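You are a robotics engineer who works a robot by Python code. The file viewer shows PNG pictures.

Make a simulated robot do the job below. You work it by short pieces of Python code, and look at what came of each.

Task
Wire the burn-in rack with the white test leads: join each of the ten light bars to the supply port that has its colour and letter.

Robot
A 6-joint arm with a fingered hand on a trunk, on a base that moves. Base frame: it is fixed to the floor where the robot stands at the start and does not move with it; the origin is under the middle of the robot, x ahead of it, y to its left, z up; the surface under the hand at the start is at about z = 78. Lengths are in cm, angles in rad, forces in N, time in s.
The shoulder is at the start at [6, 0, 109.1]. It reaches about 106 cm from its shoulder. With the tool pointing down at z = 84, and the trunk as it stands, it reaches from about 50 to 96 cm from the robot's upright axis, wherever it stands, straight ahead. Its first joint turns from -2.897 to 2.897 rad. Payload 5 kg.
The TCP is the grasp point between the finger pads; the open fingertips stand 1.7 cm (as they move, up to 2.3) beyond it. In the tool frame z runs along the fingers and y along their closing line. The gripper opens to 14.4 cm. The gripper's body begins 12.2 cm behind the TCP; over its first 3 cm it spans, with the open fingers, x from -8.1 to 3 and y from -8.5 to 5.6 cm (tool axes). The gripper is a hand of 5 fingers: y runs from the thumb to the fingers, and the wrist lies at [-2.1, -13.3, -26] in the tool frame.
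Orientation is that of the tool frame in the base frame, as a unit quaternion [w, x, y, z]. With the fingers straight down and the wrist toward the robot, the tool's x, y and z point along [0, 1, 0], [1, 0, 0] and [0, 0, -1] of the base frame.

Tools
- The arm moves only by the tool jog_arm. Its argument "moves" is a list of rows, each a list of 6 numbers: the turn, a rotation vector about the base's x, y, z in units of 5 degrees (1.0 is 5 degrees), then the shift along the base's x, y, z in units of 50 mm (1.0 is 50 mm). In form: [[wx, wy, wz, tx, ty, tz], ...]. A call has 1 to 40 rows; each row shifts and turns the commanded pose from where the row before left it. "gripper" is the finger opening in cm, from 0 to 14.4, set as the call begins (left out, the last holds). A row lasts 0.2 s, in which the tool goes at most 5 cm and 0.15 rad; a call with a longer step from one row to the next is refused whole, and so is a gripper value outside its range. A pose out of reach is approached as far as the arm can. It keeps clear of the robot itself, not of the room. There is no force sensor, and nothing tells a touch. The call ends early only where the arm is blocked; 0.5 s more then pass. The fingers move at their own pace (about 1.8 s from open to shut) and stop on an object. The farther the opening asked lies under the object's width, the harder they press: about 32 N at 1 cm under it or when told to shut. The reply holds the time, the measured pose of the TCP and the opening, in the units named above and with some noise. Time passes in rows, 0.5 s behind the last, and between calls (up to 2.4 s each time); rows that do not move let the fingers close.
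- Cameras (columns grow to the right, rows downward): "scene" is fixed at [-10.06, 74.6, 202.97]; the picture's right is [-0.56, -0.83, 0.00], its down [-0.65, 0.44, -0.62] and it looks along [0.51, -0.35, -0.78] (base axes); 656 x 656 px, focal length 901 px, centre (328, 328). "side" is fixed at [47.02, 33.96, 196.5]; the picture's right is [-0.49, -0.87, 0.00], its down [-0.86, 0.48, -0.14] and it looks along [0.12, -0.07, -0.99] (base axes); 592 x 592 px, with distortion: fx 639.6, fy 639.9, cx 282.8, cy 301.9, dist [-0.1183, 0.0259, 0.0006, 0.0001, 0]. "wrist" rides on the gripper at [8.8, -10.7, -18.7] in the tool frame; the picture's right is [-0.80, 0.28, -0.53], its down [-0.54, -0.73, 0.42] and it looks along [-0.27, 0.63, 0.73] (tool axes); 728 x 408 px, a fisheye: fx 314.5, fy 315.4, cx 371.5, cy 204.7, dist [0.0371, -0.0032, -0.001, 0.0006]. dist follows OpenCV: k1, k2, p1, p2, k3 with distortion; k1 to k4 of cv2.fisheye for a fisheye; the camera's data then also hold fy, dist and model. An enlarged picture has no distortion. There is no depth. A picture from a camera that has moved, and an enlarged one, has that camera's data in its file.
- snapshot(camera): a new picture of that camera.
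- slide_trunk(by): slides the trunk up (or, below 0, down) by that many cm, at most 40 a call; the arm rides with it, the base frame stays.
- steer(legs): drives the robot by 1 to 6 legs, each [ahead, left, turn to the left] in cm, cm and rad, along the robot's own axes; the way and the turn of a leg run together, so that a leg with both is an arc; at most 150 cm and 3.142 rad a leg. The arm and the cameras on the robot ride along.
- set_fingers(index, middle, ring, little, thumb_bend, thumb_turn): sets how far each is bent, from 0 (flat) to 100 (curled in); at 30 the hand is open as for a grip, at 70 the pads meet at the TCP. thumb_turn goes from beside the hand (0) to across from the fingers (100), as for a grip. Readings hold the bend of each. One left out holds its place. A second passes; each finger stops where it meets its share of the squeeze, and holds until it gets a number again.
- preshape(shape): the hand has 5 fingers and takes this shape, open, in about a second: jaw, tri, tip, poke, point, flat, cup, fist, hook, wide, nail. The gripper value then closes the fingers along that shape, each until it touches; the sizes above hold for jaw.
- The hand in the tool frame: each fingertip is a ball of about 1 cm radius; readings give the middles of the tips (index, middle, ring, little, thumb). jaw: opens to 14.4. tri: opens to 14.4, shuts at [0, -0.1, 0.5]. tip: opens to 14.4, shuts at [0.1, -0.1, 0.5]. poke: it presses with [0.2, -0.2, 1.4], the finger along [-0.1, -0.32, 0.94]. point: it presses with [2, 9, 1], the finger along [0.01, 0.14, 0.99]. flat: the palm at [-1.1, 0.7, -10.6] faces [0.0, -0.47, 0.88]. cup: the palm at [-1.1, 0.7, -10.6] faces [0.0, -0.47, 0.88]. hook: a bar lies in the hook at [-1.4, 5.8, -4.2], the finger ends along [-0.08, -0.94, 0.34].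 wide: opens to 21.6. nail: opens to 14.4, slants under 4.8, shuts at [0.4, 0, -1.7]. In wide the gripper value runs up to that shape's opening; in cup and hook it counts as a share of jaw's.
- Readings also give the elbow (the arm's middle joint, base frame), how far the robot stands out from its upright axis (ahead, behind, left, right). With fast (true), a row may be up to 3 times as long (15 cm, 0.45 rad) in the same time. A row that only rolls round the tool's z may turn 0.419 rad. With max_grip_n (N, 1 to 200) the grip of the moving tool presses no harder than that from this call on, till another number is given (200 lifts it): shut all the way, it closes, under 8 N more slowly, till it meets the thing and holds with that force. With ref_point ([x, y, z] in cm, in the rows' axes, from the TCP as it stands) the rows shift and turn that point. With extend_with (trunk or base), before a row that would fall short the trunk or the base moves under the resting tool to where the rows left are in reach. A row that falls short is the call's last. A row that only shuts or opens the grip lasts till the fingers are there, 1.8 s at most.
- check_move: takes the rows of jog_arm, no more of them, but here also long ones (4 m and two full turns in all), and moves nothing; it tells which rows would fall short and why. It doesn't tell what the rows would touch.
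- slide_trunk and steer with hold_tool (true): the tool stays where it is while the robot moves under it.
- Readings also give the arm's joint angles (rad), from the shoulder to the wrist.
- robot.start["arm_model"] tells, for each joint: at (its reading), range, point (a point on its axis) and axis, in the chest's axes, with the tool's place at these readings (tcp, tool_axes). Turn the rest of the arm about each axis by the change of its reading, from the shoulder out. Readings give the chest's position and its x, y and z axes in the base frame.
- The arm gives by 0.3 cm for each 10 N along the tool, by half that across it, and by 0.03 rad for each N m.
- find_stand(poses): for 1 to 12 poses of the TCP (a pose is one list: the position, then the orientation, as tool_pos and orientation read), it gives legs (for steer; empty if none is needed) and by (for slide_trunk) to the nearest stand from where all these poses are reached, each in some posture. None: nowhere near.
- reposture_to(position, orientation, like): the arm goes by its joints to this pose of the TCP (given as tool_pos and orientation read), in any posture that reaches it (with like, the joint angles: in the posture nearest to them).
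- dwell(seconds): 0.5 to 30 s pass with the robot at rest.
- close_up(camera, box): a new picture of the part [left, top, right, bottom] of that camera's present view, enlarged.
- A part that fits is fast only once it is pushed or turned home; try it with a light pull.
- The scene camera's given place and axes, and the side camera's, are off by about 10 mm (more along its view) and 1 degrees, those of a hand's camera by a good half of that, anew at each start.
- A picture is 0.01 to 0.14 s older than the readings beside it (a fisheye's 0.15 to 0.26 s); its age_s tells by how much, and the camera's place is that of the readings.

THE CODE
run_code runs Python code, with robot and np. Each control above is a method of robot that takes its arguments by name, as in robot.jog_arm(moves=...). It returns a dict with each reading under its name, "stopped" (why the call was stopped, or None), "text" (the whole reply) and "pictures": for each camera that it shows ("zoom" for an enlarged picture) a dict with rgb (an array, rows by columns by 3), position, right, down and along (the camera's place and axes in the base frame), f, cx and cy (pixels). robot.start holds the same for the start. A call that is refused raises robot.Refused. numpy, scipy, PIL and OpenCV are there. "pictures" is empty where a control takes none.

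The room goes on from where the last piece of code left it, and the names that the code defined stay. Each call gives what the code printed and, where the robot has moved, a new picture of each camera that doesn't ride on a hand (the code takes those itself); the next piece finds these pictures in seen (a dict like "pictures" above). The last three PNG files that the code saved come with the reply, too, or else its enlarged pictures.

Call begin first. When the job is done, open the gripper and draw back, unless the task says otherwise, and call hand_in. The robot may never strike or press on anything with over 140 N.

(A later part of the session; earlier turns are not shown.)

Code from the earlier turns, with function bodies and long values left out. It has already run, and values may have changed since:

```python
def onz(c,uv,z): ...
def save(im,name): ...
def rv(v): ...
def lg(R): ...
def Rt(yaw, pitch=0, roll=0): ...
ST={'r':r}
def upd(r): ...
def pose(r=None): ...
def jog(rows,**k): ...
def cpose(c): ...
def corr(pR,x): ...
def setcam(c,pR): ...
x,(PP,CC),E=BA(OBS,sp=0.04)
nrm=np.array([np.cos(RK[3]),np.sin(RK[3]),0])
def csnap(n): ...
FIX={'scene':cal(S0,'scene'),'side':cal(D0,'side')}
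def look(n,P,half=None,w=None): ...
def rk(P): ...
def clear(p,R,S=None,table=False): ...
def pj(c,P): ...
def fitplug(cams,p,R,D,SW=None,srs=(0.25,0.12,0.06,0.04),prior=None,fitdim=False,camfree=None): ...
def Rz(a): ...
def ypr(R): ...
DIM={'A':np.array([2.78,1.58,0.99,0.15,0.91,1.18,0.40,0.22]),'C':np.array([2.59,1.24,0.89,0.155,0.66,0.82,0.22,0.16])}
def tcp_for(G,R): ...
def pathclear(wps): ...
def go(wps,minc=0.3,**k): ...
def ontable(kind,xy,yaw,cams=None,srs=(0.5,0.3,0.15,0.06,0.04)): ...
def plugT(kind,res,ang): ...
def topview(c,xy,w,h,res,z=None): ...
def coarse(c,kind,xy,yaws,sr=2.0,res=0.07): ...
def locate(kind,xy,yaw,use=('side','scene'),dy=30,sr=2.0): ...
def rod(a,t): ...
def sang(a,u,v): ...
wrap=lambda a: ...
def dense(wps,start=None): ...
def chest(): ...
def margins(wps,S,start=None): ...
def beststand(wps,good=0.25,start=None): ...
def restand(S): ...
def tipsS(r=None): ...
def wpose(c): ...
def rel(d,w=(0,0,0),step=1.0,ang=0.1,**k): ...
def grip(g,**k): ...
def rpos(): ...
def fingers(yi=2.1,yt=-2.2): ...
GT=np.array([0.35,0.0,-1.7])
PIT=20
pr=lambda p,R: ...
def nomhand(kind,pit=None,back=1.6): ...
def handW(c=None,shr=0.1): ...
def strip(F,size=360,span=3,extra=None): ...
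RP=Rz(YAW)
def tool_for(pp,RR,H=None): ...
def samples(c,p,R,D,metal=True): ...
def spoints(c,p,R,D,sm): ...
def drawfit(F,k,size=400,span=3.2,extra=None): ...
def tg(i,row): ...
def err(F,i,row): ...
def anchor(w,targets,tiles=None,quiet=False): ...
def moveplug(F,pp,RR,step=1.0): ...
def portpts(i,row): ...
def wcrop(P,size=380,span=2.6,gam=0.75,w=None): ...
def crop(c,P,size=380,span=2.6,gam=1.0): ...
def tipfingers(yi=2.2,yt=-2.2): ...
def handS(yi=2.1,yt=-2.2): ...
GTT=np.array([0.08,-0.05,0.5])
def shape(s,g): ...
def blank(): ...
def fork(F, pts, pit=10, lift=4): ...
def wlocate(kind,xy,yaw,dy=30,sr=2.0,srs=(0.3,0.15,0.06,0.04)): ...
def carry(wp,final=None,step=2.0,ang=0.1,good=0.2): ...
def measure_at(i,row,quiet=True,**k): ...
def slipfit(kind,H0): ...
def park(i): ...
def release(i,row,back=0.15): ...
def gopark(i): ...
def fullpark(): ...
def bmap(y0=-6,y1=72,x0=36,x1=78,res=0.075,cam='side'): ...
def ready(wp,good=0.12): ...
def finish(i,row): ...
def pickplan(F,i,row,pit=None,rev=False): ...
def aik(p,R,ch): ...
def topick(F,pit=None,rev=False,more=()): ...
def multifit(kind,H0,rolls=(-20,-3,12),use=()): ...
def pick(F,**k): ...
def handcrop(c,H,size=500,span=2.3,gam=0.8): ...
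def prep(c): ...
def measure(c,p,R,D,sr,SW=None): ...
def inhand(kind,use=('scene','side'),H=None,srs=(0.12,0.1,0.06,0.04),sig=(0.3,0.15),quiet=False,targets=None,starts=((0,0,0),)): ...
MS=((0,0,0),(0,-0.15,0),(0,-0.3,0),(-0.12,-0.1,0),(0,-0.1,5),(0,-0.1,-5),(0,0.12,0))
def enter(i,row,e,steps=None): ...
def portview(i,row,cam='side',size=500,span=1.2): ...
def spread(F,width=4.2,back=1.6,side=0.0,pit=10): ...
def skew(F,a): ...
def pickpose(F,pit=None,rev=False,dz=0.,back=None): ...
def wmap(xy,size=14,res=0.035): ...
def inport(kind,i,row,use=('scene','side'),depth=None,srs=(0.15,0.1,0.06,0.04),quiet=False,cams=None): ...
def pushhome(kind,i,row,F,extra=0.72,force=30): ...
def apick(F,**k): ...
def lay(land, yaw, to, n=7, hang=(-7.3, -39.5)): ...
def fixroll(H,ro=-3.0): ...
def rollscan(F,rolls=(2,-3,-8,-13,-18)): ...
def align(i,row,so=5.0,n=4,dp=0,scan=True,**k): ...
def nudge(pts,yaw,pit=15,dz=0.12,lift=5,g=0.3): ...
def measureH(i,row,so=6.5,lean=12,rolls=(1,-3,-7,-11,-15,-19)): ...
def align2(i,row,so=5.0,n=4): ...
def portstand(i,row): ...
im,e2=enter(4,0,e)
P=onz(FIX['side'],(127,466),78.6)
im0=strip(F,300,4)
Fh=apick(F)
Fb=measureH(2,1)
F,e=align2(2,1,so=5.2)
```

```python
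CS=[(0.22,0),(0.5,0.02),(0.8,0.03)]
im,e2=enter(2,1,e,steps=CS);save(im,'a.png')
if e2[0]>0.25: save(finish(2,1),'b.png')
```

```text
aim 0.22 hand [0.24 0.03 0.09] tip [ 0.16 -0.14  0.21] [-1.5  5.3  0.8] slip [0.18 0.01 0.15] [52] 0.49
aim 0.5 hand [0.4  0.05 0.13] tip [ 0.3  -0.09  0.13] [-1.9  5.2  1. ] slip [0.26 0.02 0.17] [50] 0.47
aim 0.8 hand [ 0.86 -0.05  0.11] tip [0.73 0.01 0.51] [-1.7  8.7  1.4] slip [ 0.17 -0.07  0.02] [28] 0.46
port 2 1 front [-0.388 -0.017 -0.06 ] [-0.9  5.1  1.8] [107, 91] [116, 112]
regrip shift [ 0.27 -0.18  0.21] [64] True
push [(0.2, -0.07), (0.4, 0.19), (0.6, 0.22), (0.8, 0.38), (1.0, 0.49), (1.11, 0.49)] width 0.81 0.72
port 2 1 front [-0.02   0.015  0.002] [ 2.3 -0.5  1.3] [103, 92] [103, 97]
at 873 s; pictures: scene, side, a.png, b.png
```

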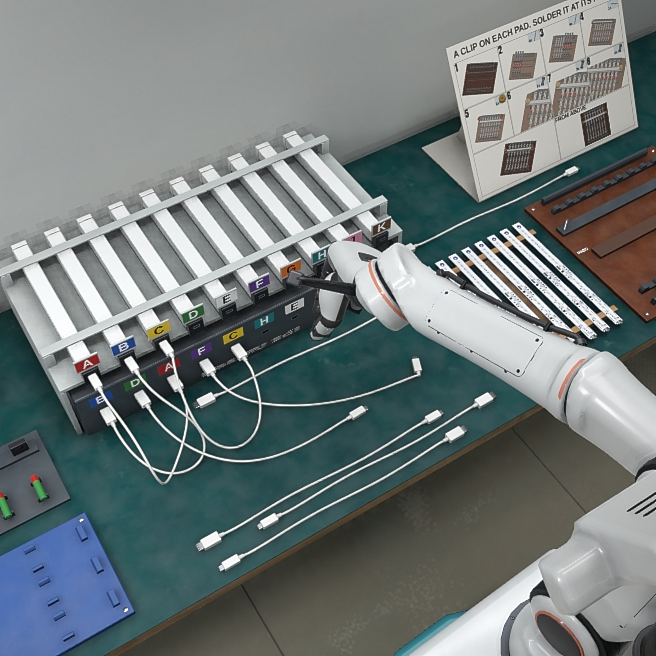

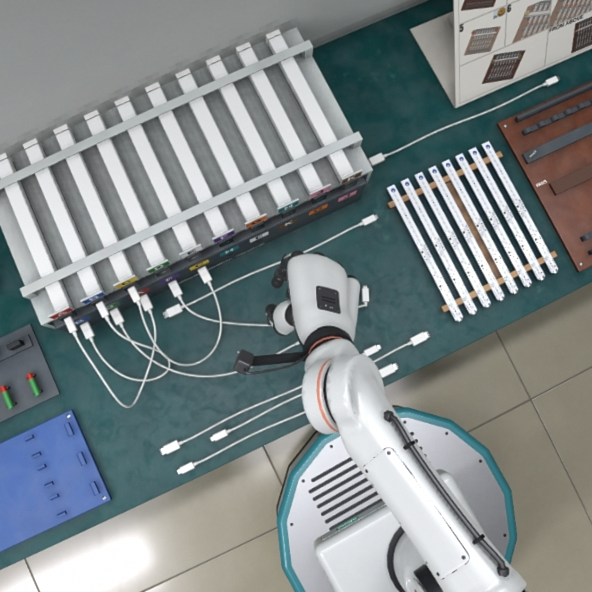

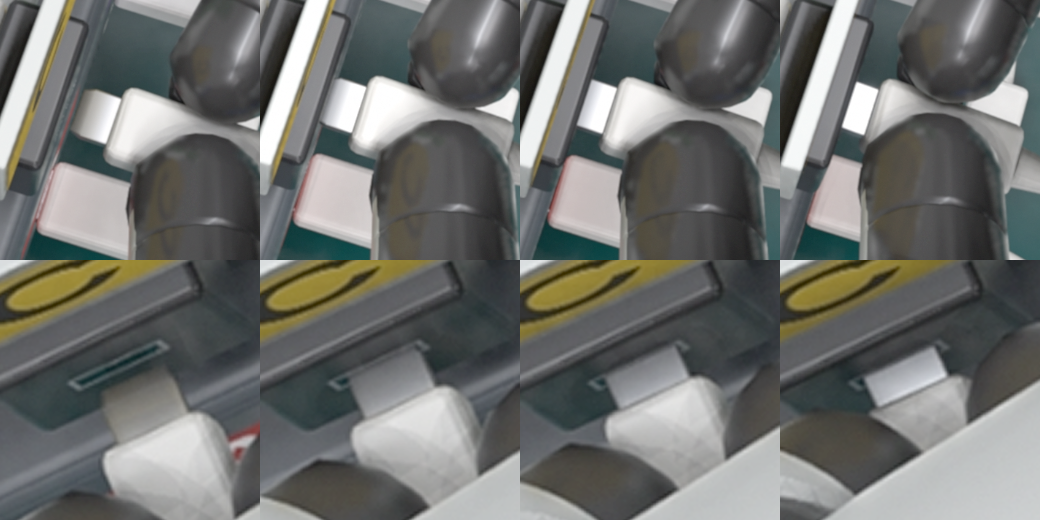

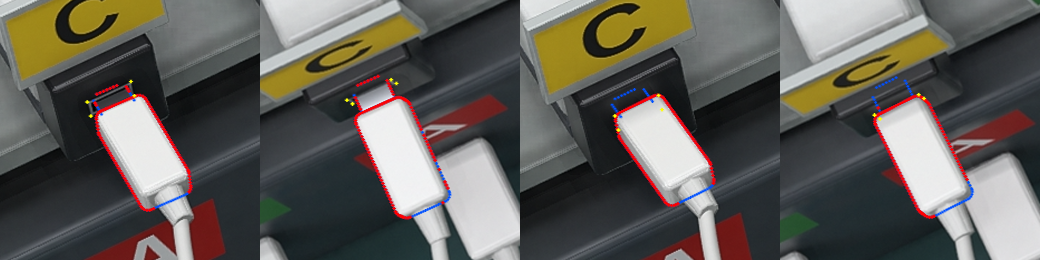

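```python
CS=[(0.22,0),(0.45,0.02),(0.66,0.03)]
fullpark();F=locate('C',(52.7,24.8),-92);im0=bmap(5,60,44,76,0.09)
save(im0,'b.png')
topick(F);Fh=apick(F);save(strip(Fh,300,2.5),'a.png')
```

```text
restand (array([ -4.,  24., 105.]), np.float64(0.27), np.float64(-0.07), np.float64(0.66))
stand [ -4.13  24.02 104.83] tool moved [-0.04  0.06  0.05]
[(0.96, array([52.7 , 24.87]), np.int64(-92)), (0.92, array([52.7 , 24.94]), np.int64(-92))]
C front [52.705 23.592 78.339] [-91.6   0.2  -0.1] [110, 118] [125, 118]
restand (array([-4.03, 23.96, 96.  ]), np.float64(0.23), np.float64(0.1), np.float64(0.6))
stand [-4.   24.01 96.4 ] tool moved [ 0.01 -0.01  0.18]
skew 0 (1.66, 81)
hover fit [0.038 0.046 0.032] [-91.2   0.1  -0.1] [71] [71]
down: aim 77.5 read 77.58 77.58
width 0.79 0.6
in hand [ 1.521  0.061 -0.058] ypr [  1.6  -3.2 -27.7] pinch [-1.721 -0.392  0.978] [47] [50]
refit [ 1.645 -0.237 -0.372] [ 3.8  0.5 -1.1] [57] [58]
at 901 s; pictures: scene, side, b.png, a.png
```

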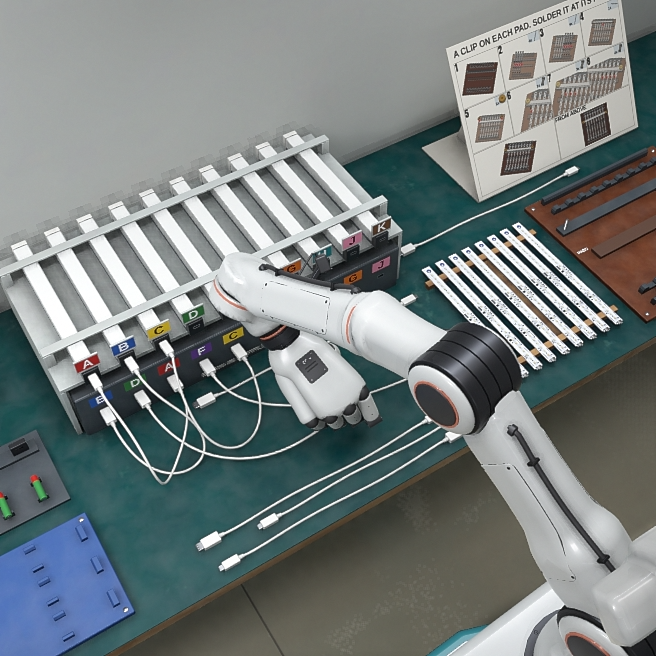

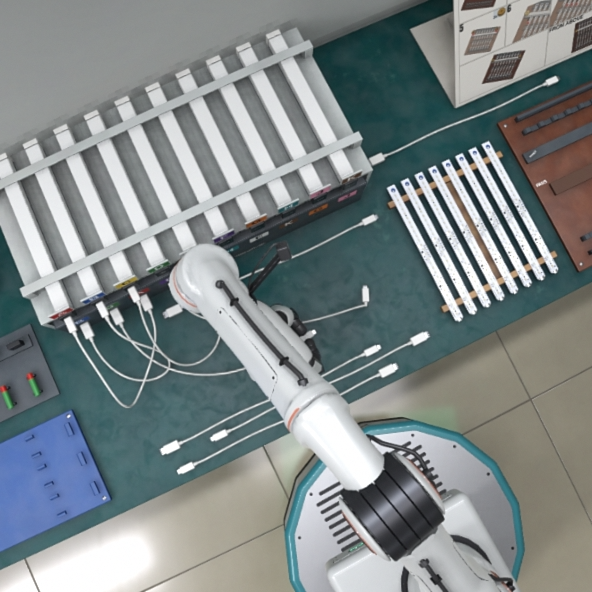

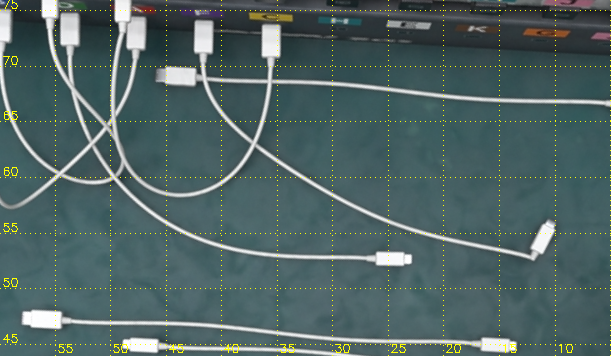

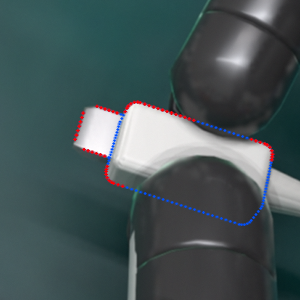

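```python
def toport(i,row,wp,so=5.2,sov=6.5):
    for w_ in wp: carry(w_)
    carry([(PP[i,row]-7.5*nrm+[0,0,2.5],RP)],final=(PP[i,row],RP));portstand(i,row)
    Fb=measureH(i,row,so=sov);F,e=align2(i,row,so=so);save(np.hstack([strip(Fb,300,2.2),strip(F,300,2.2)]),'c.png');return F,e
F,e=toport(3,1,[[([53,27,86],Rz(-80)),([57,32,93],Rz(-40))],[([62,38,97],Rz(-15))]])
im,e2=enter(3,1,e,steps=CS);save(im,'a.png')
if e2[0]>0.2: save(finish(3,1),'b.png')
```

```text
tip [-5.959  0.233  1.194] [ 3.  19.6 -8.8] in hand [ 1.679 -0.354 -0.457] [ 6.5  7.8 -9. ] anch 4 [62, 30] [63, 38] sd [0.006 0.014 0.028]
rollscan [72, 64, 69, 70, 63, 60] [ 1.621 -0.255 -0.265] [ 1.1 -1.6  1.6] [55, 47]
tip [-4.638  0.229 -0.104] [ 1.6  1.  -0.5] in hand [ 1.606 -0.287 -0.253] [ 2.5 -0.5  0.7] anch 2 [57, 46] [70, 65] sd [0.004 0.01  0.018]
tip [-4.506 -0.07   0.011] [-2.4 -0.5 -0.2] in hand [ 1.602 -0.208 -0.203] [-0.1 -0.9  0.9] anch 3 [58, 43] [74, 53] sd [0.004 0.01  0.018]
tip [-4.565  0.025 -0.05 ] [ 0.9 -0.1  0.2] in hand [ 1.584 -0.269 -0.232] [ 1.5 -1.2  1. ] anch 2 [56, 48] [72, 60] sd [0.004 0.01  0.018]
aim 0.22 hand [0.19 0.07 0.18] tip [-0.01 -0.2  -0.28] [-0.4 -5.8 -2. ] slip [-0.    0.04  0.18] [29] 0.48
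aim 0.45 hand [0.42 0.02 0.06] tip [ 0.08 -0.1  -0.09] [ 1.2 -0.1 -1.1] slip [0.28 0.02 0.18] [23] 0.51
aim 0.66 hand [ 0.52 -0.08  0.11] tip [ 0.24 -0.02 -0.15] [ 1.2 -5.2 -0.9] slip [0.2  0.03 0.15] [23] 0.42
port 3 1 front [-0.457 -0.068 -0.378] [11.9 30.9 -8.3] [103, 40] [124, 70]
Traceback (most recent call last):
  File "code103", line 8, in <module>
    if e2[0]>0.2: save(finish(3,1),'b.png')
                       ~~~~~~^^^^^
  File "code59", line 4, in finish
    if sum(F['n'])<110 or abs(g[1])>0.15 or abs(g[2])>0.2: save(im,'b.png');raise RuntimeError('not seen in port')
                                                                            ^^^^^^^^^^^^^^^^^^^^^^^^^^^^^^^^^^^^^^
RuntimeError: not seen in port
at 924 s; pictures: scene, side, c.png, a.png, b.png
```

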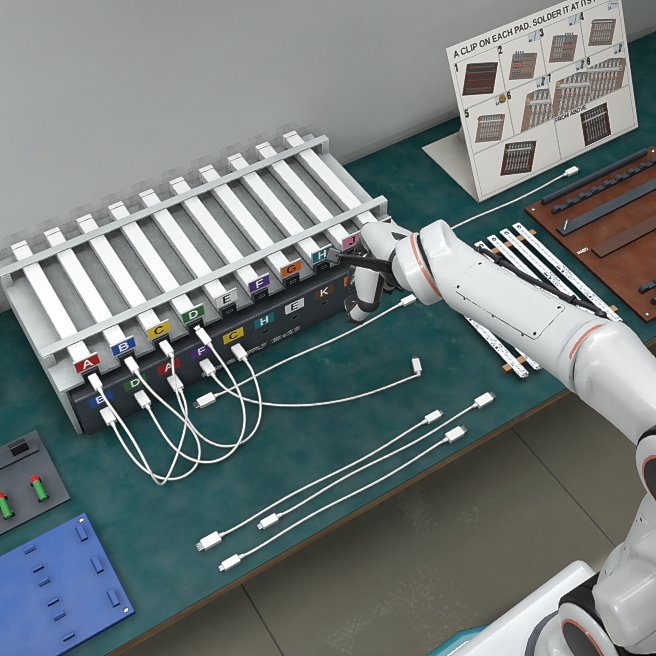

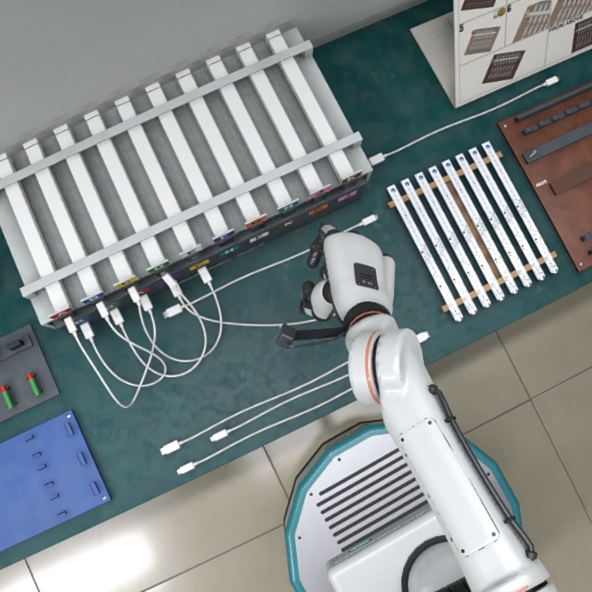

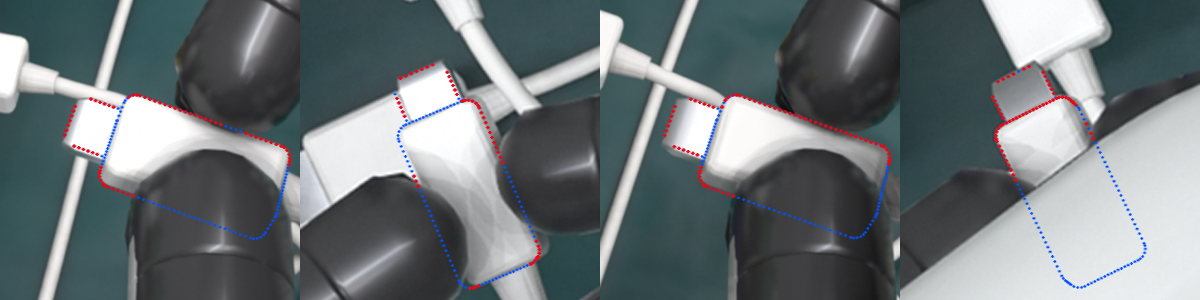

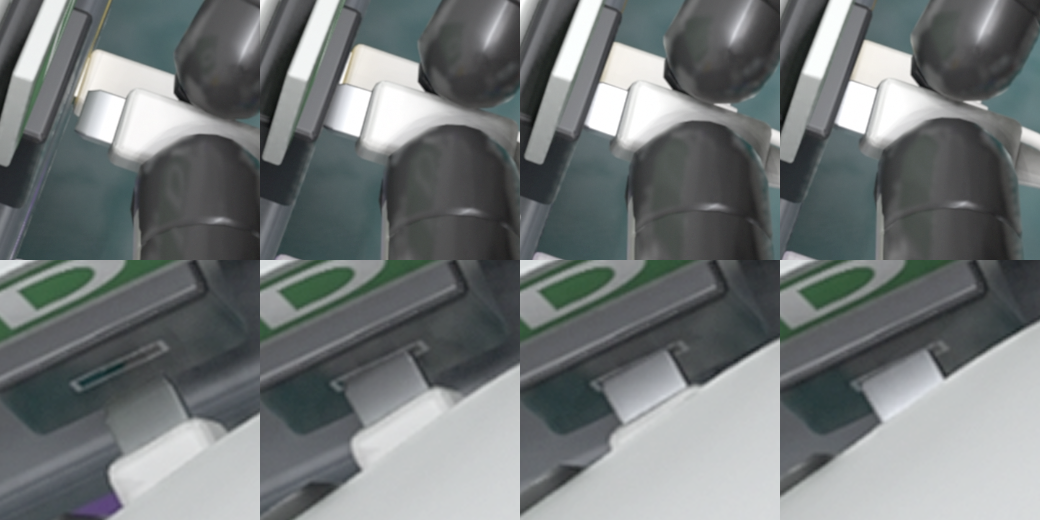

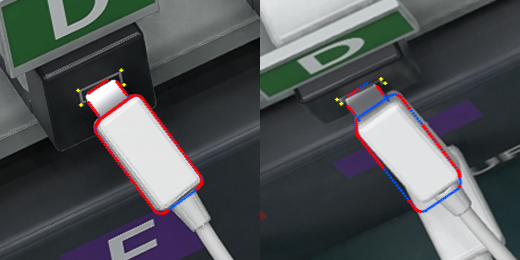

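```python
def scoreF(Fk):
    E=np.concatenate([((pj(c,spoints(c,Fk['p'],Fk['R'],Fk['D'],m[0])[0])-m[1])*m[2]).sum(1)/m[3] for c,m in zip(Fk['cams'],Fk['M']) if m[0]]);return float(np.exp(-0.5*(E/0.015)**2).sum())
P=PP[3,1];cams=[look(n,P-nrm*1.2) for n in('scene','side')];res_=[]
for pt_ in(22,30,38,46):
  for yw in(4,12):
    for ro in(-15,0):
        R=RP@Rz(yw)@rv([0,-np.radians(pt_),0])@rv([np.radians(ro),0,0]);p=P-R[:,0]*0.55
        Fk=fitplug(cams,p,R,DIM['C'],srs=(0.15,0.1,0.06,0.04),camfree=[0.01,0.01],prior=lambda p,R:(p+R[:,0]*0.6-P)/0.15);res_.append((scoreF(Fk),Fk))
res_.sort(key=lambda a:-a[0])
for s,Fk in res_[:4]: print(round(s),Fk['n'],RP.T@(Fk['p']-P),ypr(RP.T@Fk['R']),'tip',err(Fk,3,1)[0])
F=res_[0][1];save(strip(F,500,2.4,portpts(3,1)),'a.png')
```

```text
163 [102, 68] [-0.406 -0.071 -0.372] [ 15.6  39.3 -12. ] tip [0.086 0.066 0.046]
162 [102, 67] [-0.407 -0.072 -0.373] [ 15.6  39.2 -12.3] tip [0.086 0.066 0.044]
162 [101, 68] [-0.403 -0.071 -0.376] [ 15.5  39.  -12.1] tip [0.091 0.066 0.039]
162 [102, 67] [-0.404 -0.072 -0.376] [ 15.6  39.1 -12.3] tip [0.09  0.066 0.04 ]
at 924 s; pictures: a.png
```

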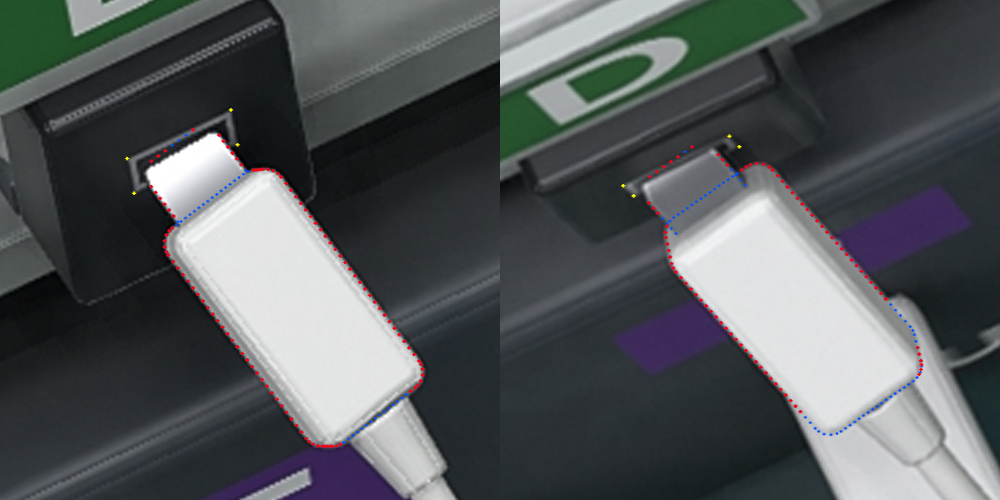

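```python
def airgrab(F,pit,op=None,approach=(-3,0,4)):
    kind=F['kind'];D=F['D'];yw=ypr(F['R'])[0];Ri=Rt(yw,pit);Gq=F['p']-F['R'][:,0]*1.7;t=Gq-Ri@GTT
    wp=[(t+RP@[-7,0,6],Ri),(t+RP@np.array(approach),Ri),(t+RP@[-0.8,0,2.0],Ri)]
    ready(wp+[(t,Ri)],0.15);go(wp[:1]);shape('tip',op or D[1]+1.6);go(wp[1:],step=1.5);go([(t+RP@[-0.1,0,0.1],Ri)],step=0.6);upd(robot.dwell(seconds=0.5))
    w=csnap('wrist');c=look('wrist',Gq,w=w);x,na=anchor(w,tg(ST['i'],1),[c],True);c=setcam(c,corr(cpose(c),x));pt,Rt_=wpose(c)
    Fw=fitplug([c],F['p'],F['R'],D,SW=handW(c),prior=lambda p,R:np.r_[(p-F['p'])/0.08,lg(F['R'].T@R)/0.02],srs=(0.15,0.1,0.05))
    ft=np.array(ST['r']['fingertips']);mid=(ft[0]+ft[4])/2+[0,0.075,0];mid[[0,2]]=GTT[[0,2]]
    d=Fw['p']-Fw['R'][:,0]*1.7-(pt+Rt_@mid);print('anch',na,'moved',Fw['p']-F['p'],Fw['n'],Fw['nt'],'shift',RP.T@d)
    return Fw,d,(pt,Rt_)
F['kind']='C';ST['i']=3;ST['kind']='C'
go([([60,32,100],Rt(20,25))])
Fw,d,(pt,Rt_)=airgrab(F,48);save(drawfit(Fw,0,450,3.2),'a.png')
```

```text
Traceback (most recent call last):
  File "code105", line 13, in <module>
    Fw,d,(pt,Rt_)=airgrab(F,48);save(drawfit(Fw,0,450,3.2),'a.png')
                  ~~~~~~~^^^^^^
  File "code105", line 5, in airgrab
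    ready(wp+[(t,Ri)],0.15);go(wp[:1]);shape('tip',op or D[1]+1.6);go(wp[1:],step=1.5);go([(t+RP@[-0.1,0,0.1],Ri)],step=0.6);upd(robot.dwell(seconds=0.5))
                                                                                       ~~^^^^^^^^^^^^^^^^^^^^^^^^^^^^^^^^^^^
  File "code24", line 12, in go
    if e>0.6 or c[0]<minc: raise RuntimeError(f'path bad: q={q} e={e} m={m} clear={c}')
                           ^^^^^^^^^^^^^^^^^^^^^^^^^^^^^^^^^^^^^^^^^^^^^^^^^^^^^^^^^^^^
RuntimeError: path bad: q=[-0.513  0.387  0.     1.809 -1.584  1.036  2.756] e=0.01 m=0.25 clear=(0.13, 0)
at 932 s; pictures: scene, side
```

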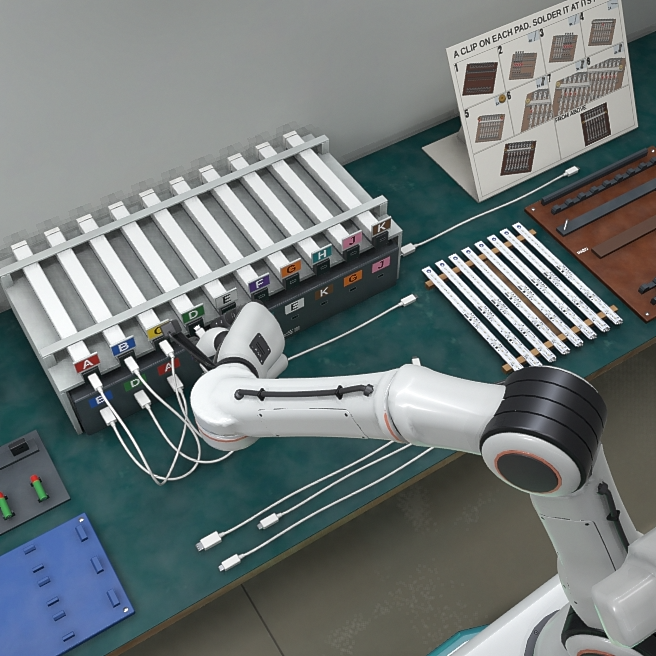

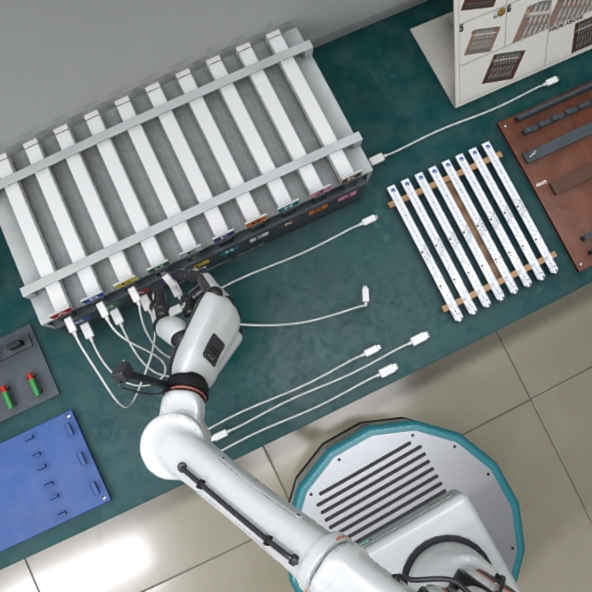

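```python
D=F['D'];Ri=Rt(ypr(F['R'])[0],48);Gq=F['p']-F['R'][:,0]*1.75;t=Gq-Ri@GTT
go([(t+RP@[-0.15,0,0.1],Ri)],step=0.5,minc=-0.1);upd(robot.dwell(seconds=0.5))
w=csnap('wrist');c=look('wrist',Gq,w=w);x,na=anchor(w,tg(3,1),[c]);c=setcam(c,corr(cpose(c),x));pt,Rt_=wpose(c)
Fw=fitplug([c,look('side',Gq)],F['p'],F['R'],D,SW=handW(c),prior=lambda p,R:np.r_[(p-F['p'])/0.08,lg(F['R'].T@R)/0.03],srs=(0.15,0.1,0.05),camfree=[0.02,0.01])
ft=np.array(ST['r']['fingertips']);mid=(ft[0]+ft[4])/2+[0,0.075,0];mid[[0,2]]=GTT[[0,2]]
d=Fw['p']-Fw['R'][:,0]*1.75-(pt+Rt_@mid);print('anch',na,'moved',Fw['p']-F['p'],ypr(RP.T@Fw['R']),Fw['n'],Fw['nt'],'shift',RP.T@d)
save(strip(Fw,450,3.2),'a.png')
```

```text
anchor [(4, 1, 0.93), (5, 1, 0.96)] res [0.002 0.003] shift [-0.02   0.017 -0.06 ] [-1.029  0.246  0.278]
anch 2 moved [ 0.009 -0.001  0.011] [ 15.6  38.8 -13. ] [101, 67] [103, 87] shift [ 0.2    0.096 -0.1  ]
at 934 s; pictures: scene, side, a.png
```

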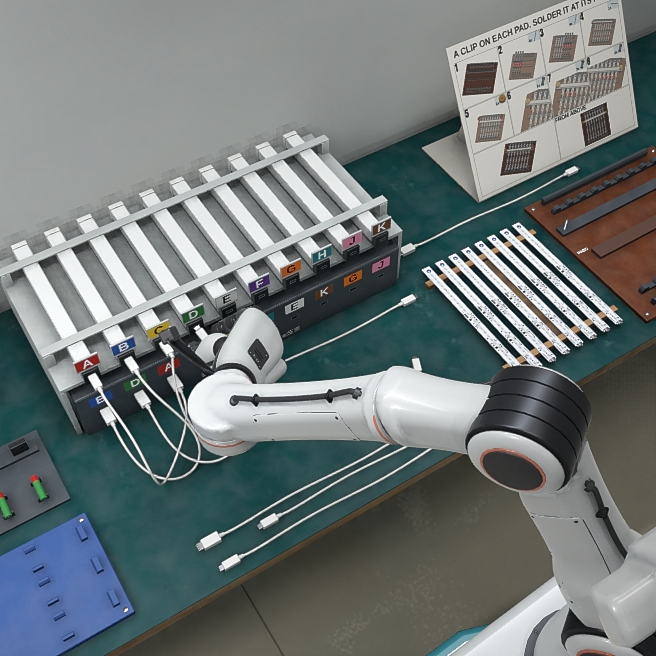

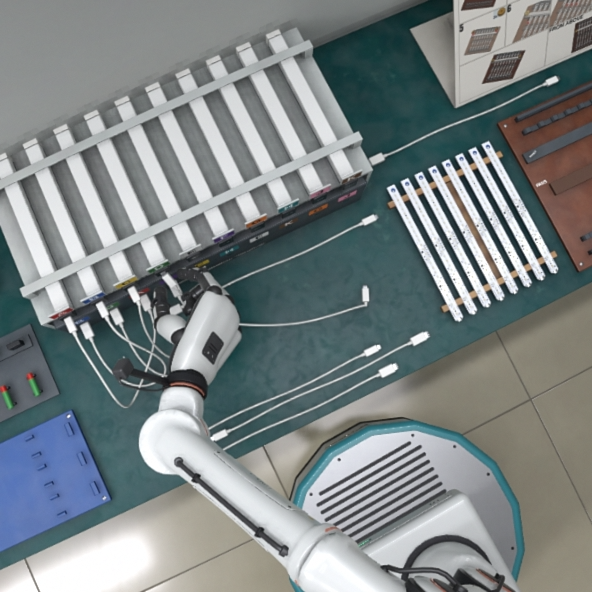

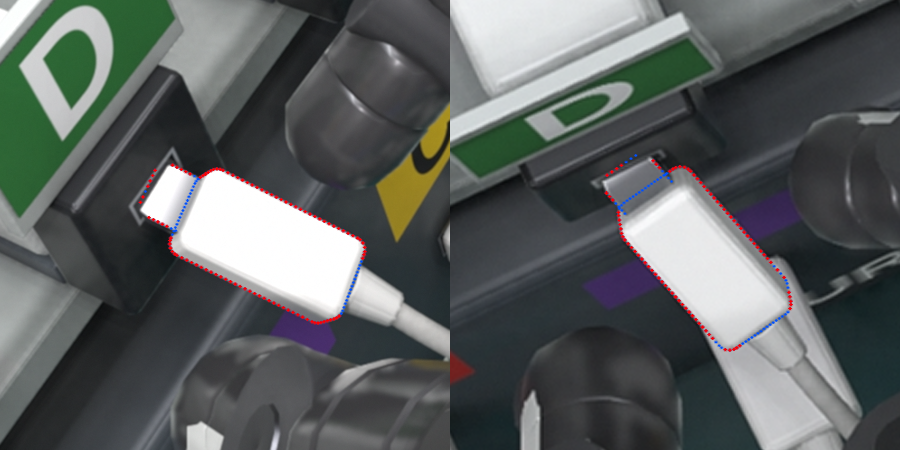

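```python
import inspect
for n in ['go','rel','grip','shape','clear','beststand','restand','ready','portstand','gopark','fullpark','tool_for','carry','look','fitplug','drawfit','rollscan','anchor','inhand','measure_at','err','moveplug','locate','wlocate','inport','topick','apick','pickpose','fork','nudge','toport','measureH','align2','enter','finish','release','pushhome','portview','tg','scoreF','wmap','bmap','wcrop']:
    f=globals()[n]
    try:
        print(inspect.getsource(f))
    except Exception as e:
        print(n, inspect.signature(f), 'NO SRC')
print(pose(), Fw, d, pt, Rt_, GT, GTT, ST)
```

```text
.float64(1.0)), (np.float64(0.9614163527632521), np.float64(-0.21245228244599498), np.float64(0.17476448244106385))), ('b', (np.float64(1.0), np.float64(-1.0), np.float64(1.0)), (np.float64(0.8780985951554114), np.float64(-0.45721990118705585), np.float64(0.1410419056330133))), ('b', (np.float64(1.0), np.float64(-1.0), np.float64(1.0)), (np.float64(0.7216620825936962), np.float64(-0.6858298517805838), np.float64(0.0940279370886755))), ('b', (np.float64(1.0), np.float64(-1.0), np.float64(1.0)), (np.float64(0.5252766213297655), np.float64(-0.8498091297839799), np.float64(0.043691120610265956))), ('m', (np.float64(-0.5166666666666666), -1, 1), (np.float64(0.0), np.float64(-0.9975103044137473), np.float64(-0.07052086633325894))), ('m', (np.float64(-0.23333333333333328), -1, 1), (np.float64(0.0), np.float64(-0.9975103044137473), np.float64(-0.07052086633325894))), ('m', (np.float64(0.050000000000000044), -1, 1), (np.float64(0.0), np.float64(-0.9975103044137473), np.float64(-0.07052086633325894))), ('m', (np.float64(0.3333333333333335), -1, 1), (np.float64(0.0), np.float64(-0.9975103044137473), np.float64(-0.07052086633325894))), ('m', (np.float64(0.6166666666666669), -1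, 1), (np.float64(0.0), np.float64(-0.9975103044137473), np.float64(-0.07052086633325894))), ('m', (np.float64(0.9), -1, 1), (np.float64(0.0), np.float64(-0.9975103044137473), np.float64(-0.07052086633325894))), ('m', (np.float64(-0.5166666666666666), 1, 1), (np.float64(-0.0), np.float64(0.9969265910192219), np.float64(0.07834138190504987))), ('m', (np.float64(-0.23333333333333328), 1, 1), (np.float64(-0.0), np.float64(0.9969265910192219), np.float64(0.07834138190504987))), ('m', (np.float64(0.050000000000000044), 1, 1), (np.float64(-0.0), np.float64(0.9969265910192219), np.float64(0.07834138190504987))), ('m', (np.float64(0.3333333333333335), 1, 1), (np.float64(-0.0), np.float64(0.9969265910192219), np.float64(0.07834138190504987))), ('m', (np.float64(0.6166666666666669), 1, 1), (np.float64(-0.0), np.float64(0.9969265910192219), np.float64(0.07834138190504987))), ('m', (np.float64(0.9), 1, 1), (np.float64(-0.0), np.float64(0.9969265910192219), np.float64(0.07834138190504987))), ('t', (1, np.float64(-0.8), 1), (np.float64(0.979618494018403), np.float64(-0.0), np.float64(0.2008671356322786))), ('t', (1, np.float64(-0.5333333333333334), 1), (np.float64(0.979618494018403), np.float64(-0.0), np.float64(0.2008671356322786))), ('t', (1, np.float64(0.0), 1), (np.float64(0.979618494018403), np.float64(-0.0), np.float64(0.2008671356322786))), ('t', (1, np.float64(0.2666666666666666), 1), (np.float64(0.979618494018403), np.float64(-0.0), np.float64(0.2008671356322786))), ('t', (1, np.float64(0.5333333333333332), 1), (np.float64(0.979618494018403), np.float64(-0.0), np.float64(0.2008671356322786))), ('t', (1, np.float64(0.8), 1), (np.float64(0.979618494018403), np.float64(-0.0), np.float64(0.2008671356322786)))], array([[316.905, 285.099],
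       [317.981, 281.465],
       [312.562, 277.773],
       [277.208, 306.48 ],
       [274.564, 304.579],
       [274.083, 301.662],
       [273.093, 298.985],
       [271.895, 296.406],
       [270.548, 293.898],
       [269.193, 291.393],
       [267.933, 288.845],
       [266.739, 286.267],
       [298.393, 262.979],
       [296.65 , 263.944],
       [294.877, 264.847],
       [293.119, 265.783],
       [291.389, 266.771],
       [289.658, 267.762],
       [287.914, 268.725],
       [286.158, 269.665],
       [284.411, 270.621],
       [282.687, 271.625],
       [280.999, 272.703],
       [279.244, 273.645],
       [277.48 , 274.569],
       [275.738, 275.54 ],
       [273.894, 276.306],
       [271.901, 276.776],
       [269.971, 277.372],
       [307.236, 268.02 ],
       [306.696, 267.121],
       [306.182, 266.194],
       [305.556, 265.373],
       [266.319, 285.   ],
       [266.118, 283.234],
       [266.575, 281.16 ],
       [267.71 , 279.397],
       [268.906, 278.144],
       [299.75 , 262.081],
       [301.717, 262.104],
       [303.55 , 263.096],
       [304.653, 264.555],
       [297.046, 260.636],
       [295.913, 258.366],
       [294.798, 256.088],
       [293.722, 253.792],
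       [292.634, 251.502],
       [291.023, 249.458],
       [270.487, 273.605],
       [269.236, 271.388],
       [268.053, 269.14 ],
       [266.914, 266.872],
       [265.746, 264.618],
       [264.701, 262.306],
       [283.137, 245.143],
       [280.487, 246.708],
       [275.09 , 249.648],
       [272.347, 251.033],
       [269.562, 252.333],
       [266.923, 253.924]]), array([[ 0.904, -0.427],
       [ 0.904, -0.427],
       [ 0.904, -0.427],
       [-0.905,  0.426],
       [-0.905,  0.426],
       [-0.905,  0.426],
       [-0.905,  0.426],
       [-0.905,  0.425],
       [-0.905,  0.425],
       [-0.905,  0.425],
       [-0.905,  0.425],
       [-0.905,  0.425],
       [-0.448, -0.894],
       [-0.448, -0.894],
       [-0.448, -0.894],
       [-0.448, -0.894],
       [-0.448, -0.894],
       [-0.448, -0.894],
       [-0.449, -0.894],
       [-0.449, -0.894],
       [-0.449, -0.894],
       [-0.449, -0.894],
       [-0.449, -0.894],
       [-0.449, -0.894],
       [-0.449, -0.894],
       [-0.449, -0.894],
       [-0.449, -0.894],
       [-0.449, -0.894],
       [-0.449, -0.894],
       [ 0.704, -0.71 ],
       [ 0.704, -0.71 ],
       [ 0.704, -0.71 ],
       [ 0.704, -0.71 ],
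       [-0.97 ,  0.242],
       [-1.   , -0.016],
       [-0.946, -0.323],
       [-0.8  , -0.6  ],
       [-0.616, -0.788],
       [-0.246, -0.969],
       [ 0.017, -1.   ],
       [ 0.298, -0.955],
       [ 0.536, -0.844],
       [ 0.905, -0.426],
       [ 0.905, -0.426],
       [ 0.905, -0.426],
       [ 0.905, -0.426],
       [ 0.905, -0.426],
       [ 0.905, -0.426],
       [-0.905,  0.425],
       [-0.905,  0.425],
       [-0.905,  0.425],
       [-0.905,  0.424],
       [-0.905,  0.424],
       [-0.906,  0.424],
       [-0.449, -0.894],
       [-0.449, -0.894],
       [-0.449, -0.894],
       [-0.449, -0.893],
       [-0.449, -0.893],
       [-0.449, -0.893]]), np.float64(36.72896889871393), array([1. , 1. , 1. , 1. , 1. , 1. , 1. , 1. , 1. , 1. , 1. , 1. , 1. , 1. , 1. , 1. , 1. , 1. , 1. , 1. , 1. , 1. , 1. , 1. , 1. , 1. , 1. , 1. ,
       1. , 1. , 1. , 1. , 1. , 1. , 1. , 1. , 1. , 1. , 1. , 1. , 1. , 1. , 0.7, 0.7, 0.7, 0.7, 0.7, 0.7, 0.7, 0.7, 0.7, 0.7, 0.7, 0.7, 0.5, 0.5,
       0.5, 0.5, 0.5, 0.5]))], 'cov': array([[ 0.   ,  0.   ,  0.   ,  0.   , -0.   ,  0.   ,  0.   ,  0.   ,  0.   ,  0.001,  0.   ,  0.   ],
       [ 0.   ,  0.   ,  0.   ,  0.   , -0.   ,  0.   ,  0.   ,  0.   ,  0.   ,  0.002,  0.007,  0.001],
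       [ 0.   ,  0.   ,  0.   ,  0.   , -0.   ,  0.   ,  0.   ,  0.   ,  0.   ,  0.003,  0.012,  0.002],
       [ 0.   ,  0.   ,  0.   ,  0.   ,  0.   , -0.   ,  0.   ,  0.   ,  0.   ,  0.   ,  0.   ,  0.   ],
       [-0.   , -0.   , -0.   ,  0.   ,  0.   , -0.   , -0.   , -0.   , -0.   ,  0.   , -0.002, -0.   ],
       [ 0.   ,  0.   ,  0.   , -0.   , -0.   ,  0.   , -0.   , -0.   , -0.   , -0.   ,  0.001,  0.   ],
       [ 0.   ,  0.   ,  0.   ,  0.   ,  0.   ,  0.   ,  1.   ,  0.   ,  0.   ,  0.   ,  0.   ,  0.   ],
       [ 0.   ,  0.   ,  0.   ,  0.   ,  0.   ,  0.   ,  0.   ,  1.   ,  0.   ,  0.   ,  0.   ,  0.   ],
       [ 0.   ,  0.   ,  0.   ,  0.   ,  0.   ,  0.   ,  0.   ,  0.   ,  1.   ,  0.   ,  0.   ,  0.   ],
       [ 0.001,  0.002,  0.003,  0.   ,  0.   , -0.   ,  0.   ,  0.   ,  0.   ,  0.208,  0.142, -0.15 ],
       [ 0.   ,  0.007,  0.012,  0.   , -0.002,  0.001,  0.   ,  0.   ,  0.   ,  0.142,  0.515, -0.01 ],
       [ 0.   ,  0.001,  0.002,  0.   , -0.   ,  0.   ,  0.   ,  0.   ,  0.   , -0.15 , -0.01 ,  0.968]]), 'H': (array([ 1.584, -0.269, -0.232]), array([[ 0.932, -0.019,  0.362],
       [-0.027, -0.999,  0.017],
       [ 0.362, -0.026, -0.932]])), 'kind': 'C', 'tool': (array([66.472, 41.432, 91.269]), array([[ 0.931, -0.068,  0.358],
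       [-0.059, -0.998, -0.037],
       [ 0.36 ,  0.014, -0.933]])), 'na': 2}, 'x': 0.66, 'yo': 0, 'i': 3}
at 934 s; pictures: none, as the robot has not moved
```

```python
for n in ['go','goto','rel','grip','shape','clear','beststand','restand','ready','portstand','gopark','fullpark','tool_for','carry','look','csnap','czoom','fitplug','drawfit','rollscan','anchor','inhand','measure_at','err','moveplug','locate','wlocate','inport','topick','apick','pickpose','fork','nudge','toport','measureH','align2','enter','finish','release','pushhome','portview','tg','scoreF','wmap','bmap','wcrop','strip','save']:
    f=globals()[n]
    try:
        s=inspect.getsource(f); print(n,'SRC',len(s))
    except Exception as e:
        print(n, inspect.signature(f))
print(pose()); print(Fw['p'],ypr(Fw['R']), d, pt, ypr(Rt_), GT, GTT, list(ST.keys()), CS)
```

```text
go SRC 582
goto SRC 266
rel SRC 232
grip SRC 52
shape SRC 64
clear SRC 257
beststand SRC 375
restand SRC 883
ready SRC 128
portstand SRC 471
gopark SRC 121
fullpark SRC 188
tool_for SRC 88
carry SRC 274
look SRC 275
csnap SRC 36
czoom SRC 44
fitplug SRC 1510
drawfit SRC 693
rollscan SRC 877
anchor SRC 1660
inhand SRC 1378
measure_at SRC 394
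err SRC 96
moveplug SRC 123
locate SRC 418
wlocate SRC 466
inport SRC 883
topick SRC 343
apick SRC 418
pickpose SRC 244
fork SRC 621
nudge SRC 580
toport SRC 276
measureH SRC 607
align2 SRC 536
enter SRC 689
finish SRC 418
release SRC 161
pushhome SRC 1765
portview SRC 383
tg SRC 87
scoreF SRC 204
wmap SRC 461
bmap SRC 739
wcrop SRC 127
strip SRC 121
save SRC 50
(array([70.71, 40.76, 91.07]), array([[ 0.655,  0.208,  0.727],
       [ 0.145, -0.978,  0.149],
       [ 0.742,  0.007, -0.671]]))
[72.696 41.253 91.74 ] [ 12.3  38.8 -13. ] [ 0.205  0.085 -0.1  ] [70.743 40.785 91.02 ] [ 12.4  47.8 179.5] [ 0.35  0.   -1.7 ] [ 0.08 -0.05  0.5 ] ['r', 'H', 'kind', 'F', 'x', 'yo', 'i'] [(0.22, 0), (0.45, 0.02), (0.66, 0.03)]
at 934 s; pictures: none, as the robot has not moved
```

```python
rel(d,step=0.2)
r=grip(0,max_grip_n=10);r=jog([[0.]*6]*2);print(r['grip_width'])
r=grip(0,max_grip_n=30);r=jog([[0.]*6]*2);print(r['grip_width'],pose()[0])
ST['H']=(Rt_.T@(Fw['p']-(pt+d)),Rt_.T@Fw['R']);ST['kind']='C';print(ST['H'][0],ypr(Rt(0,PIT)@ST['H'][1]))
P=PP[3,1]
save(np.hstack([wcrop(P-nrm*1.1,450,3),crop(look('side',P),P-nrm*1,450,3,0.7),crop(look('scene',P),P-nrm*1,450,3,0.7)]),'a.png')
```

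```text
1.31
1.13 [70.92 40.83 90.91]
[ 1.808 -0.005  0.776] [  0.   10.9 -12.5]
at 938 s; pictures: scene, side, a.png
```

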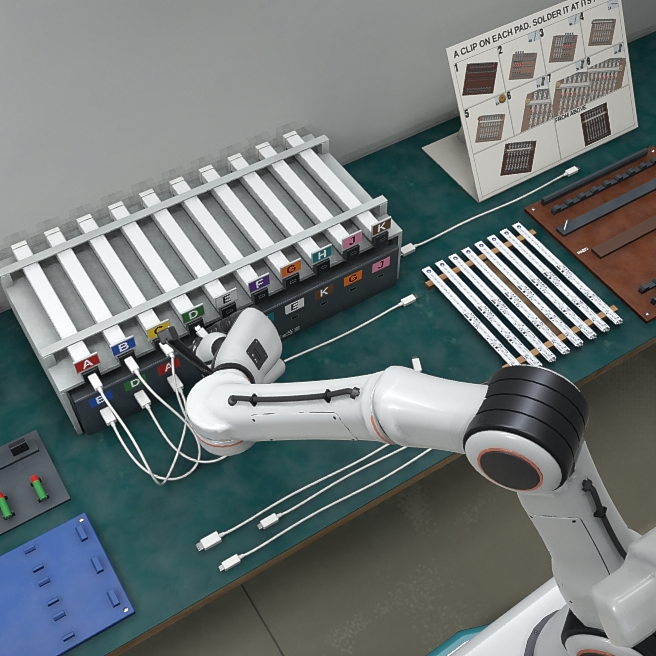

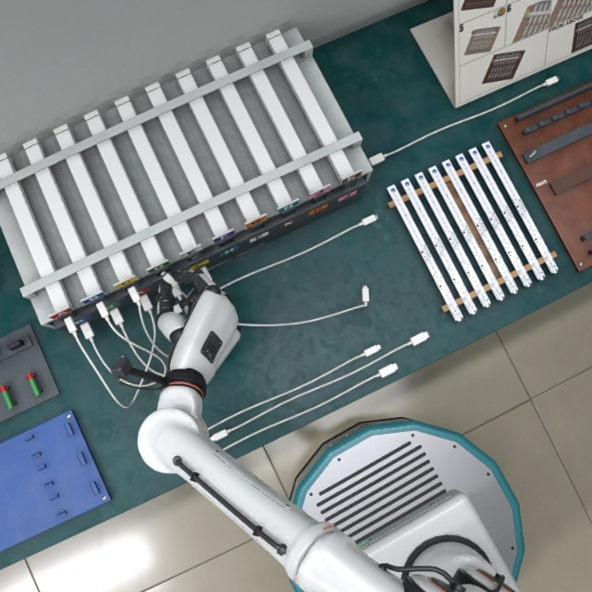

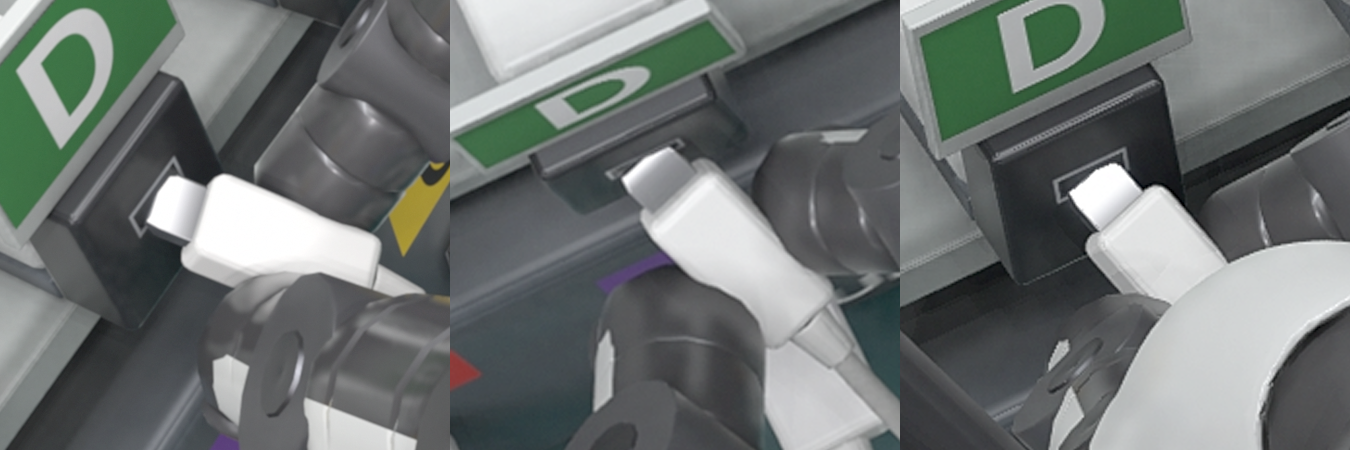

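```python
rel(-Fw['R'][:,0]*1.0,step=0.3)
rel(-nrm*3,step=0.8)
GT_nail=GT.copy();GT=GTT.copy()
print([clear(*tool_for(PP[3,1]-s*nrm,RP)) for s in (8,1,0)],[clear(*tool_for(PP[3,1]-s*nrm,RP@rv([0,-0.08,0]))) for s in (8,1,0)])
carry([(PP[3,1]-7*nrm+[0,0,0.9],RP@rv([0,-np.radians(20),0]))],step=1,ang=0.08)
F,e,a=measure_at(3,1,starts=MS,sig=(0.2,np.array([0.12,0.12,0.1])),scene=True)
Fs=rollscan(F,(5,1,-3,-7,-11,-15,-19));Fb=max(Fs,key=lambda k:k['score']);print([round(k['score']) for k in Fs],Fb['H'][0],ypr(Rt(0,PIT)@Fb['H'][1]),Fb['n'])
save(strip(Fb,450,2.3),'a.png')
```

```text
[(8.71, 19), (1.71, 19), (0.71, 19)] [(8.67, 0), (1.67, 0), (0.67, 0)]
tip [-6.456 -0.013  1.193] [ 4.7 21.2  2.7] in hand [1.763 0.026 0.678] [ 4.5 11.3 -9. ] anch 4 [70, 55] [75, 61] sd [0.008 0.011 0.039]
[95, 99, 106, 93, 88, 80, 69] [1.757 0.031 0.697] [ 3.5  9.8 -2.8] [68, 62]
at 943 s; pictures: scene, side, a.png
```

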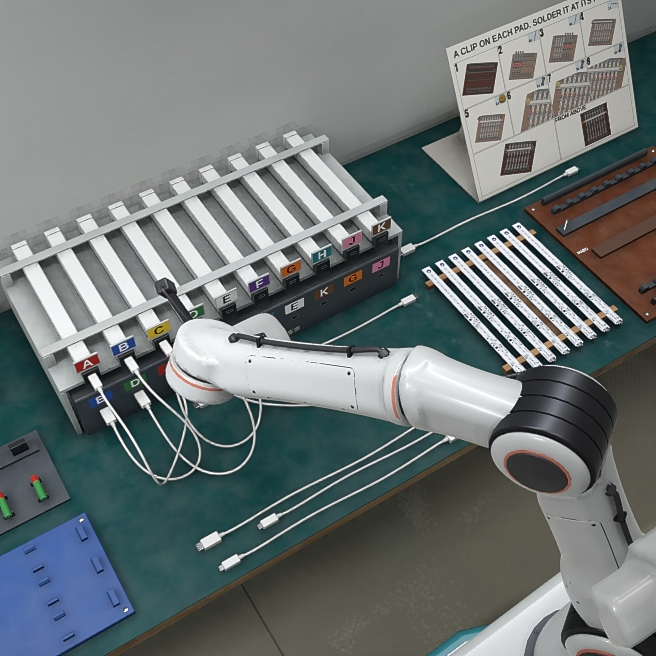

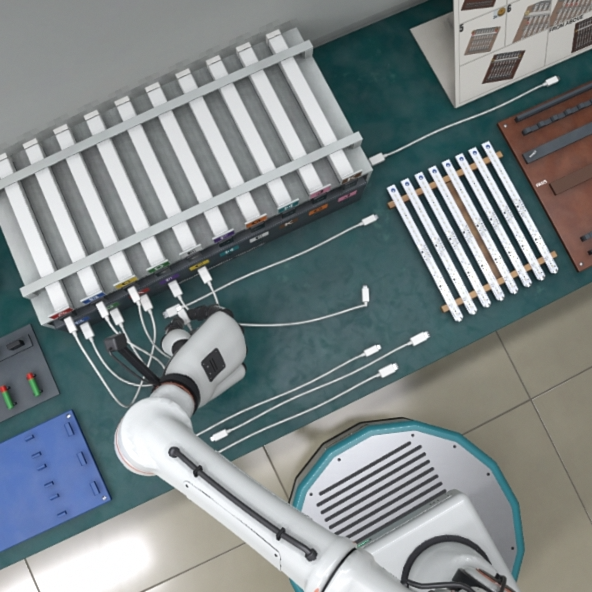

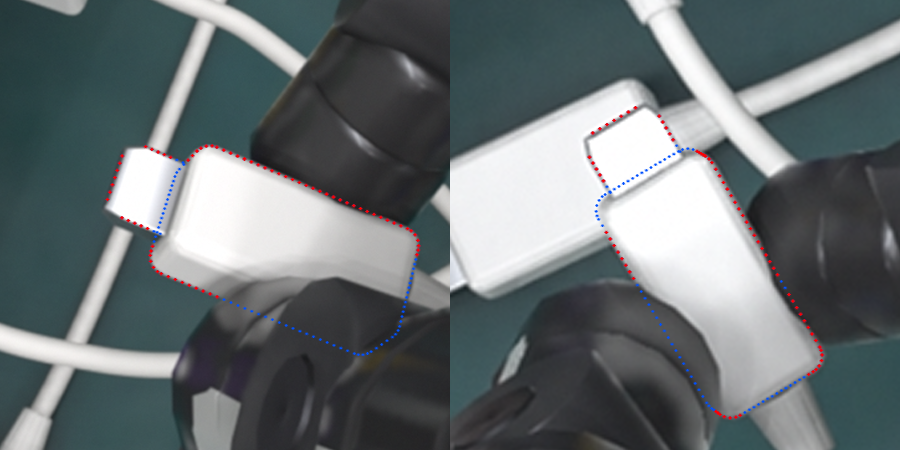

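```python
ST['H']=Fb['H']
F,e=align2(3,1,so=8.3)
save(strip(F,450,2.3),'a.png')
```

```text
tip [-7.577  0.011  0.122] [-0.2  0.8  0.1] in hand [1.767 0.036 0.69 ] [ 3.4 10.3 -2.7] anch 4 [60] [67] sd [0.007 0.013 0.029]
tip [-7.683 -0.013  0.061] [-0.   0.1 -0.1] in hand [1.76  0.032 0.683] [ 3.6 10.6 -2.8] anch 3 [61] [65] sd [0.008 0.013 0.029]
at 946 s; pictures: scene, side, a.png
```

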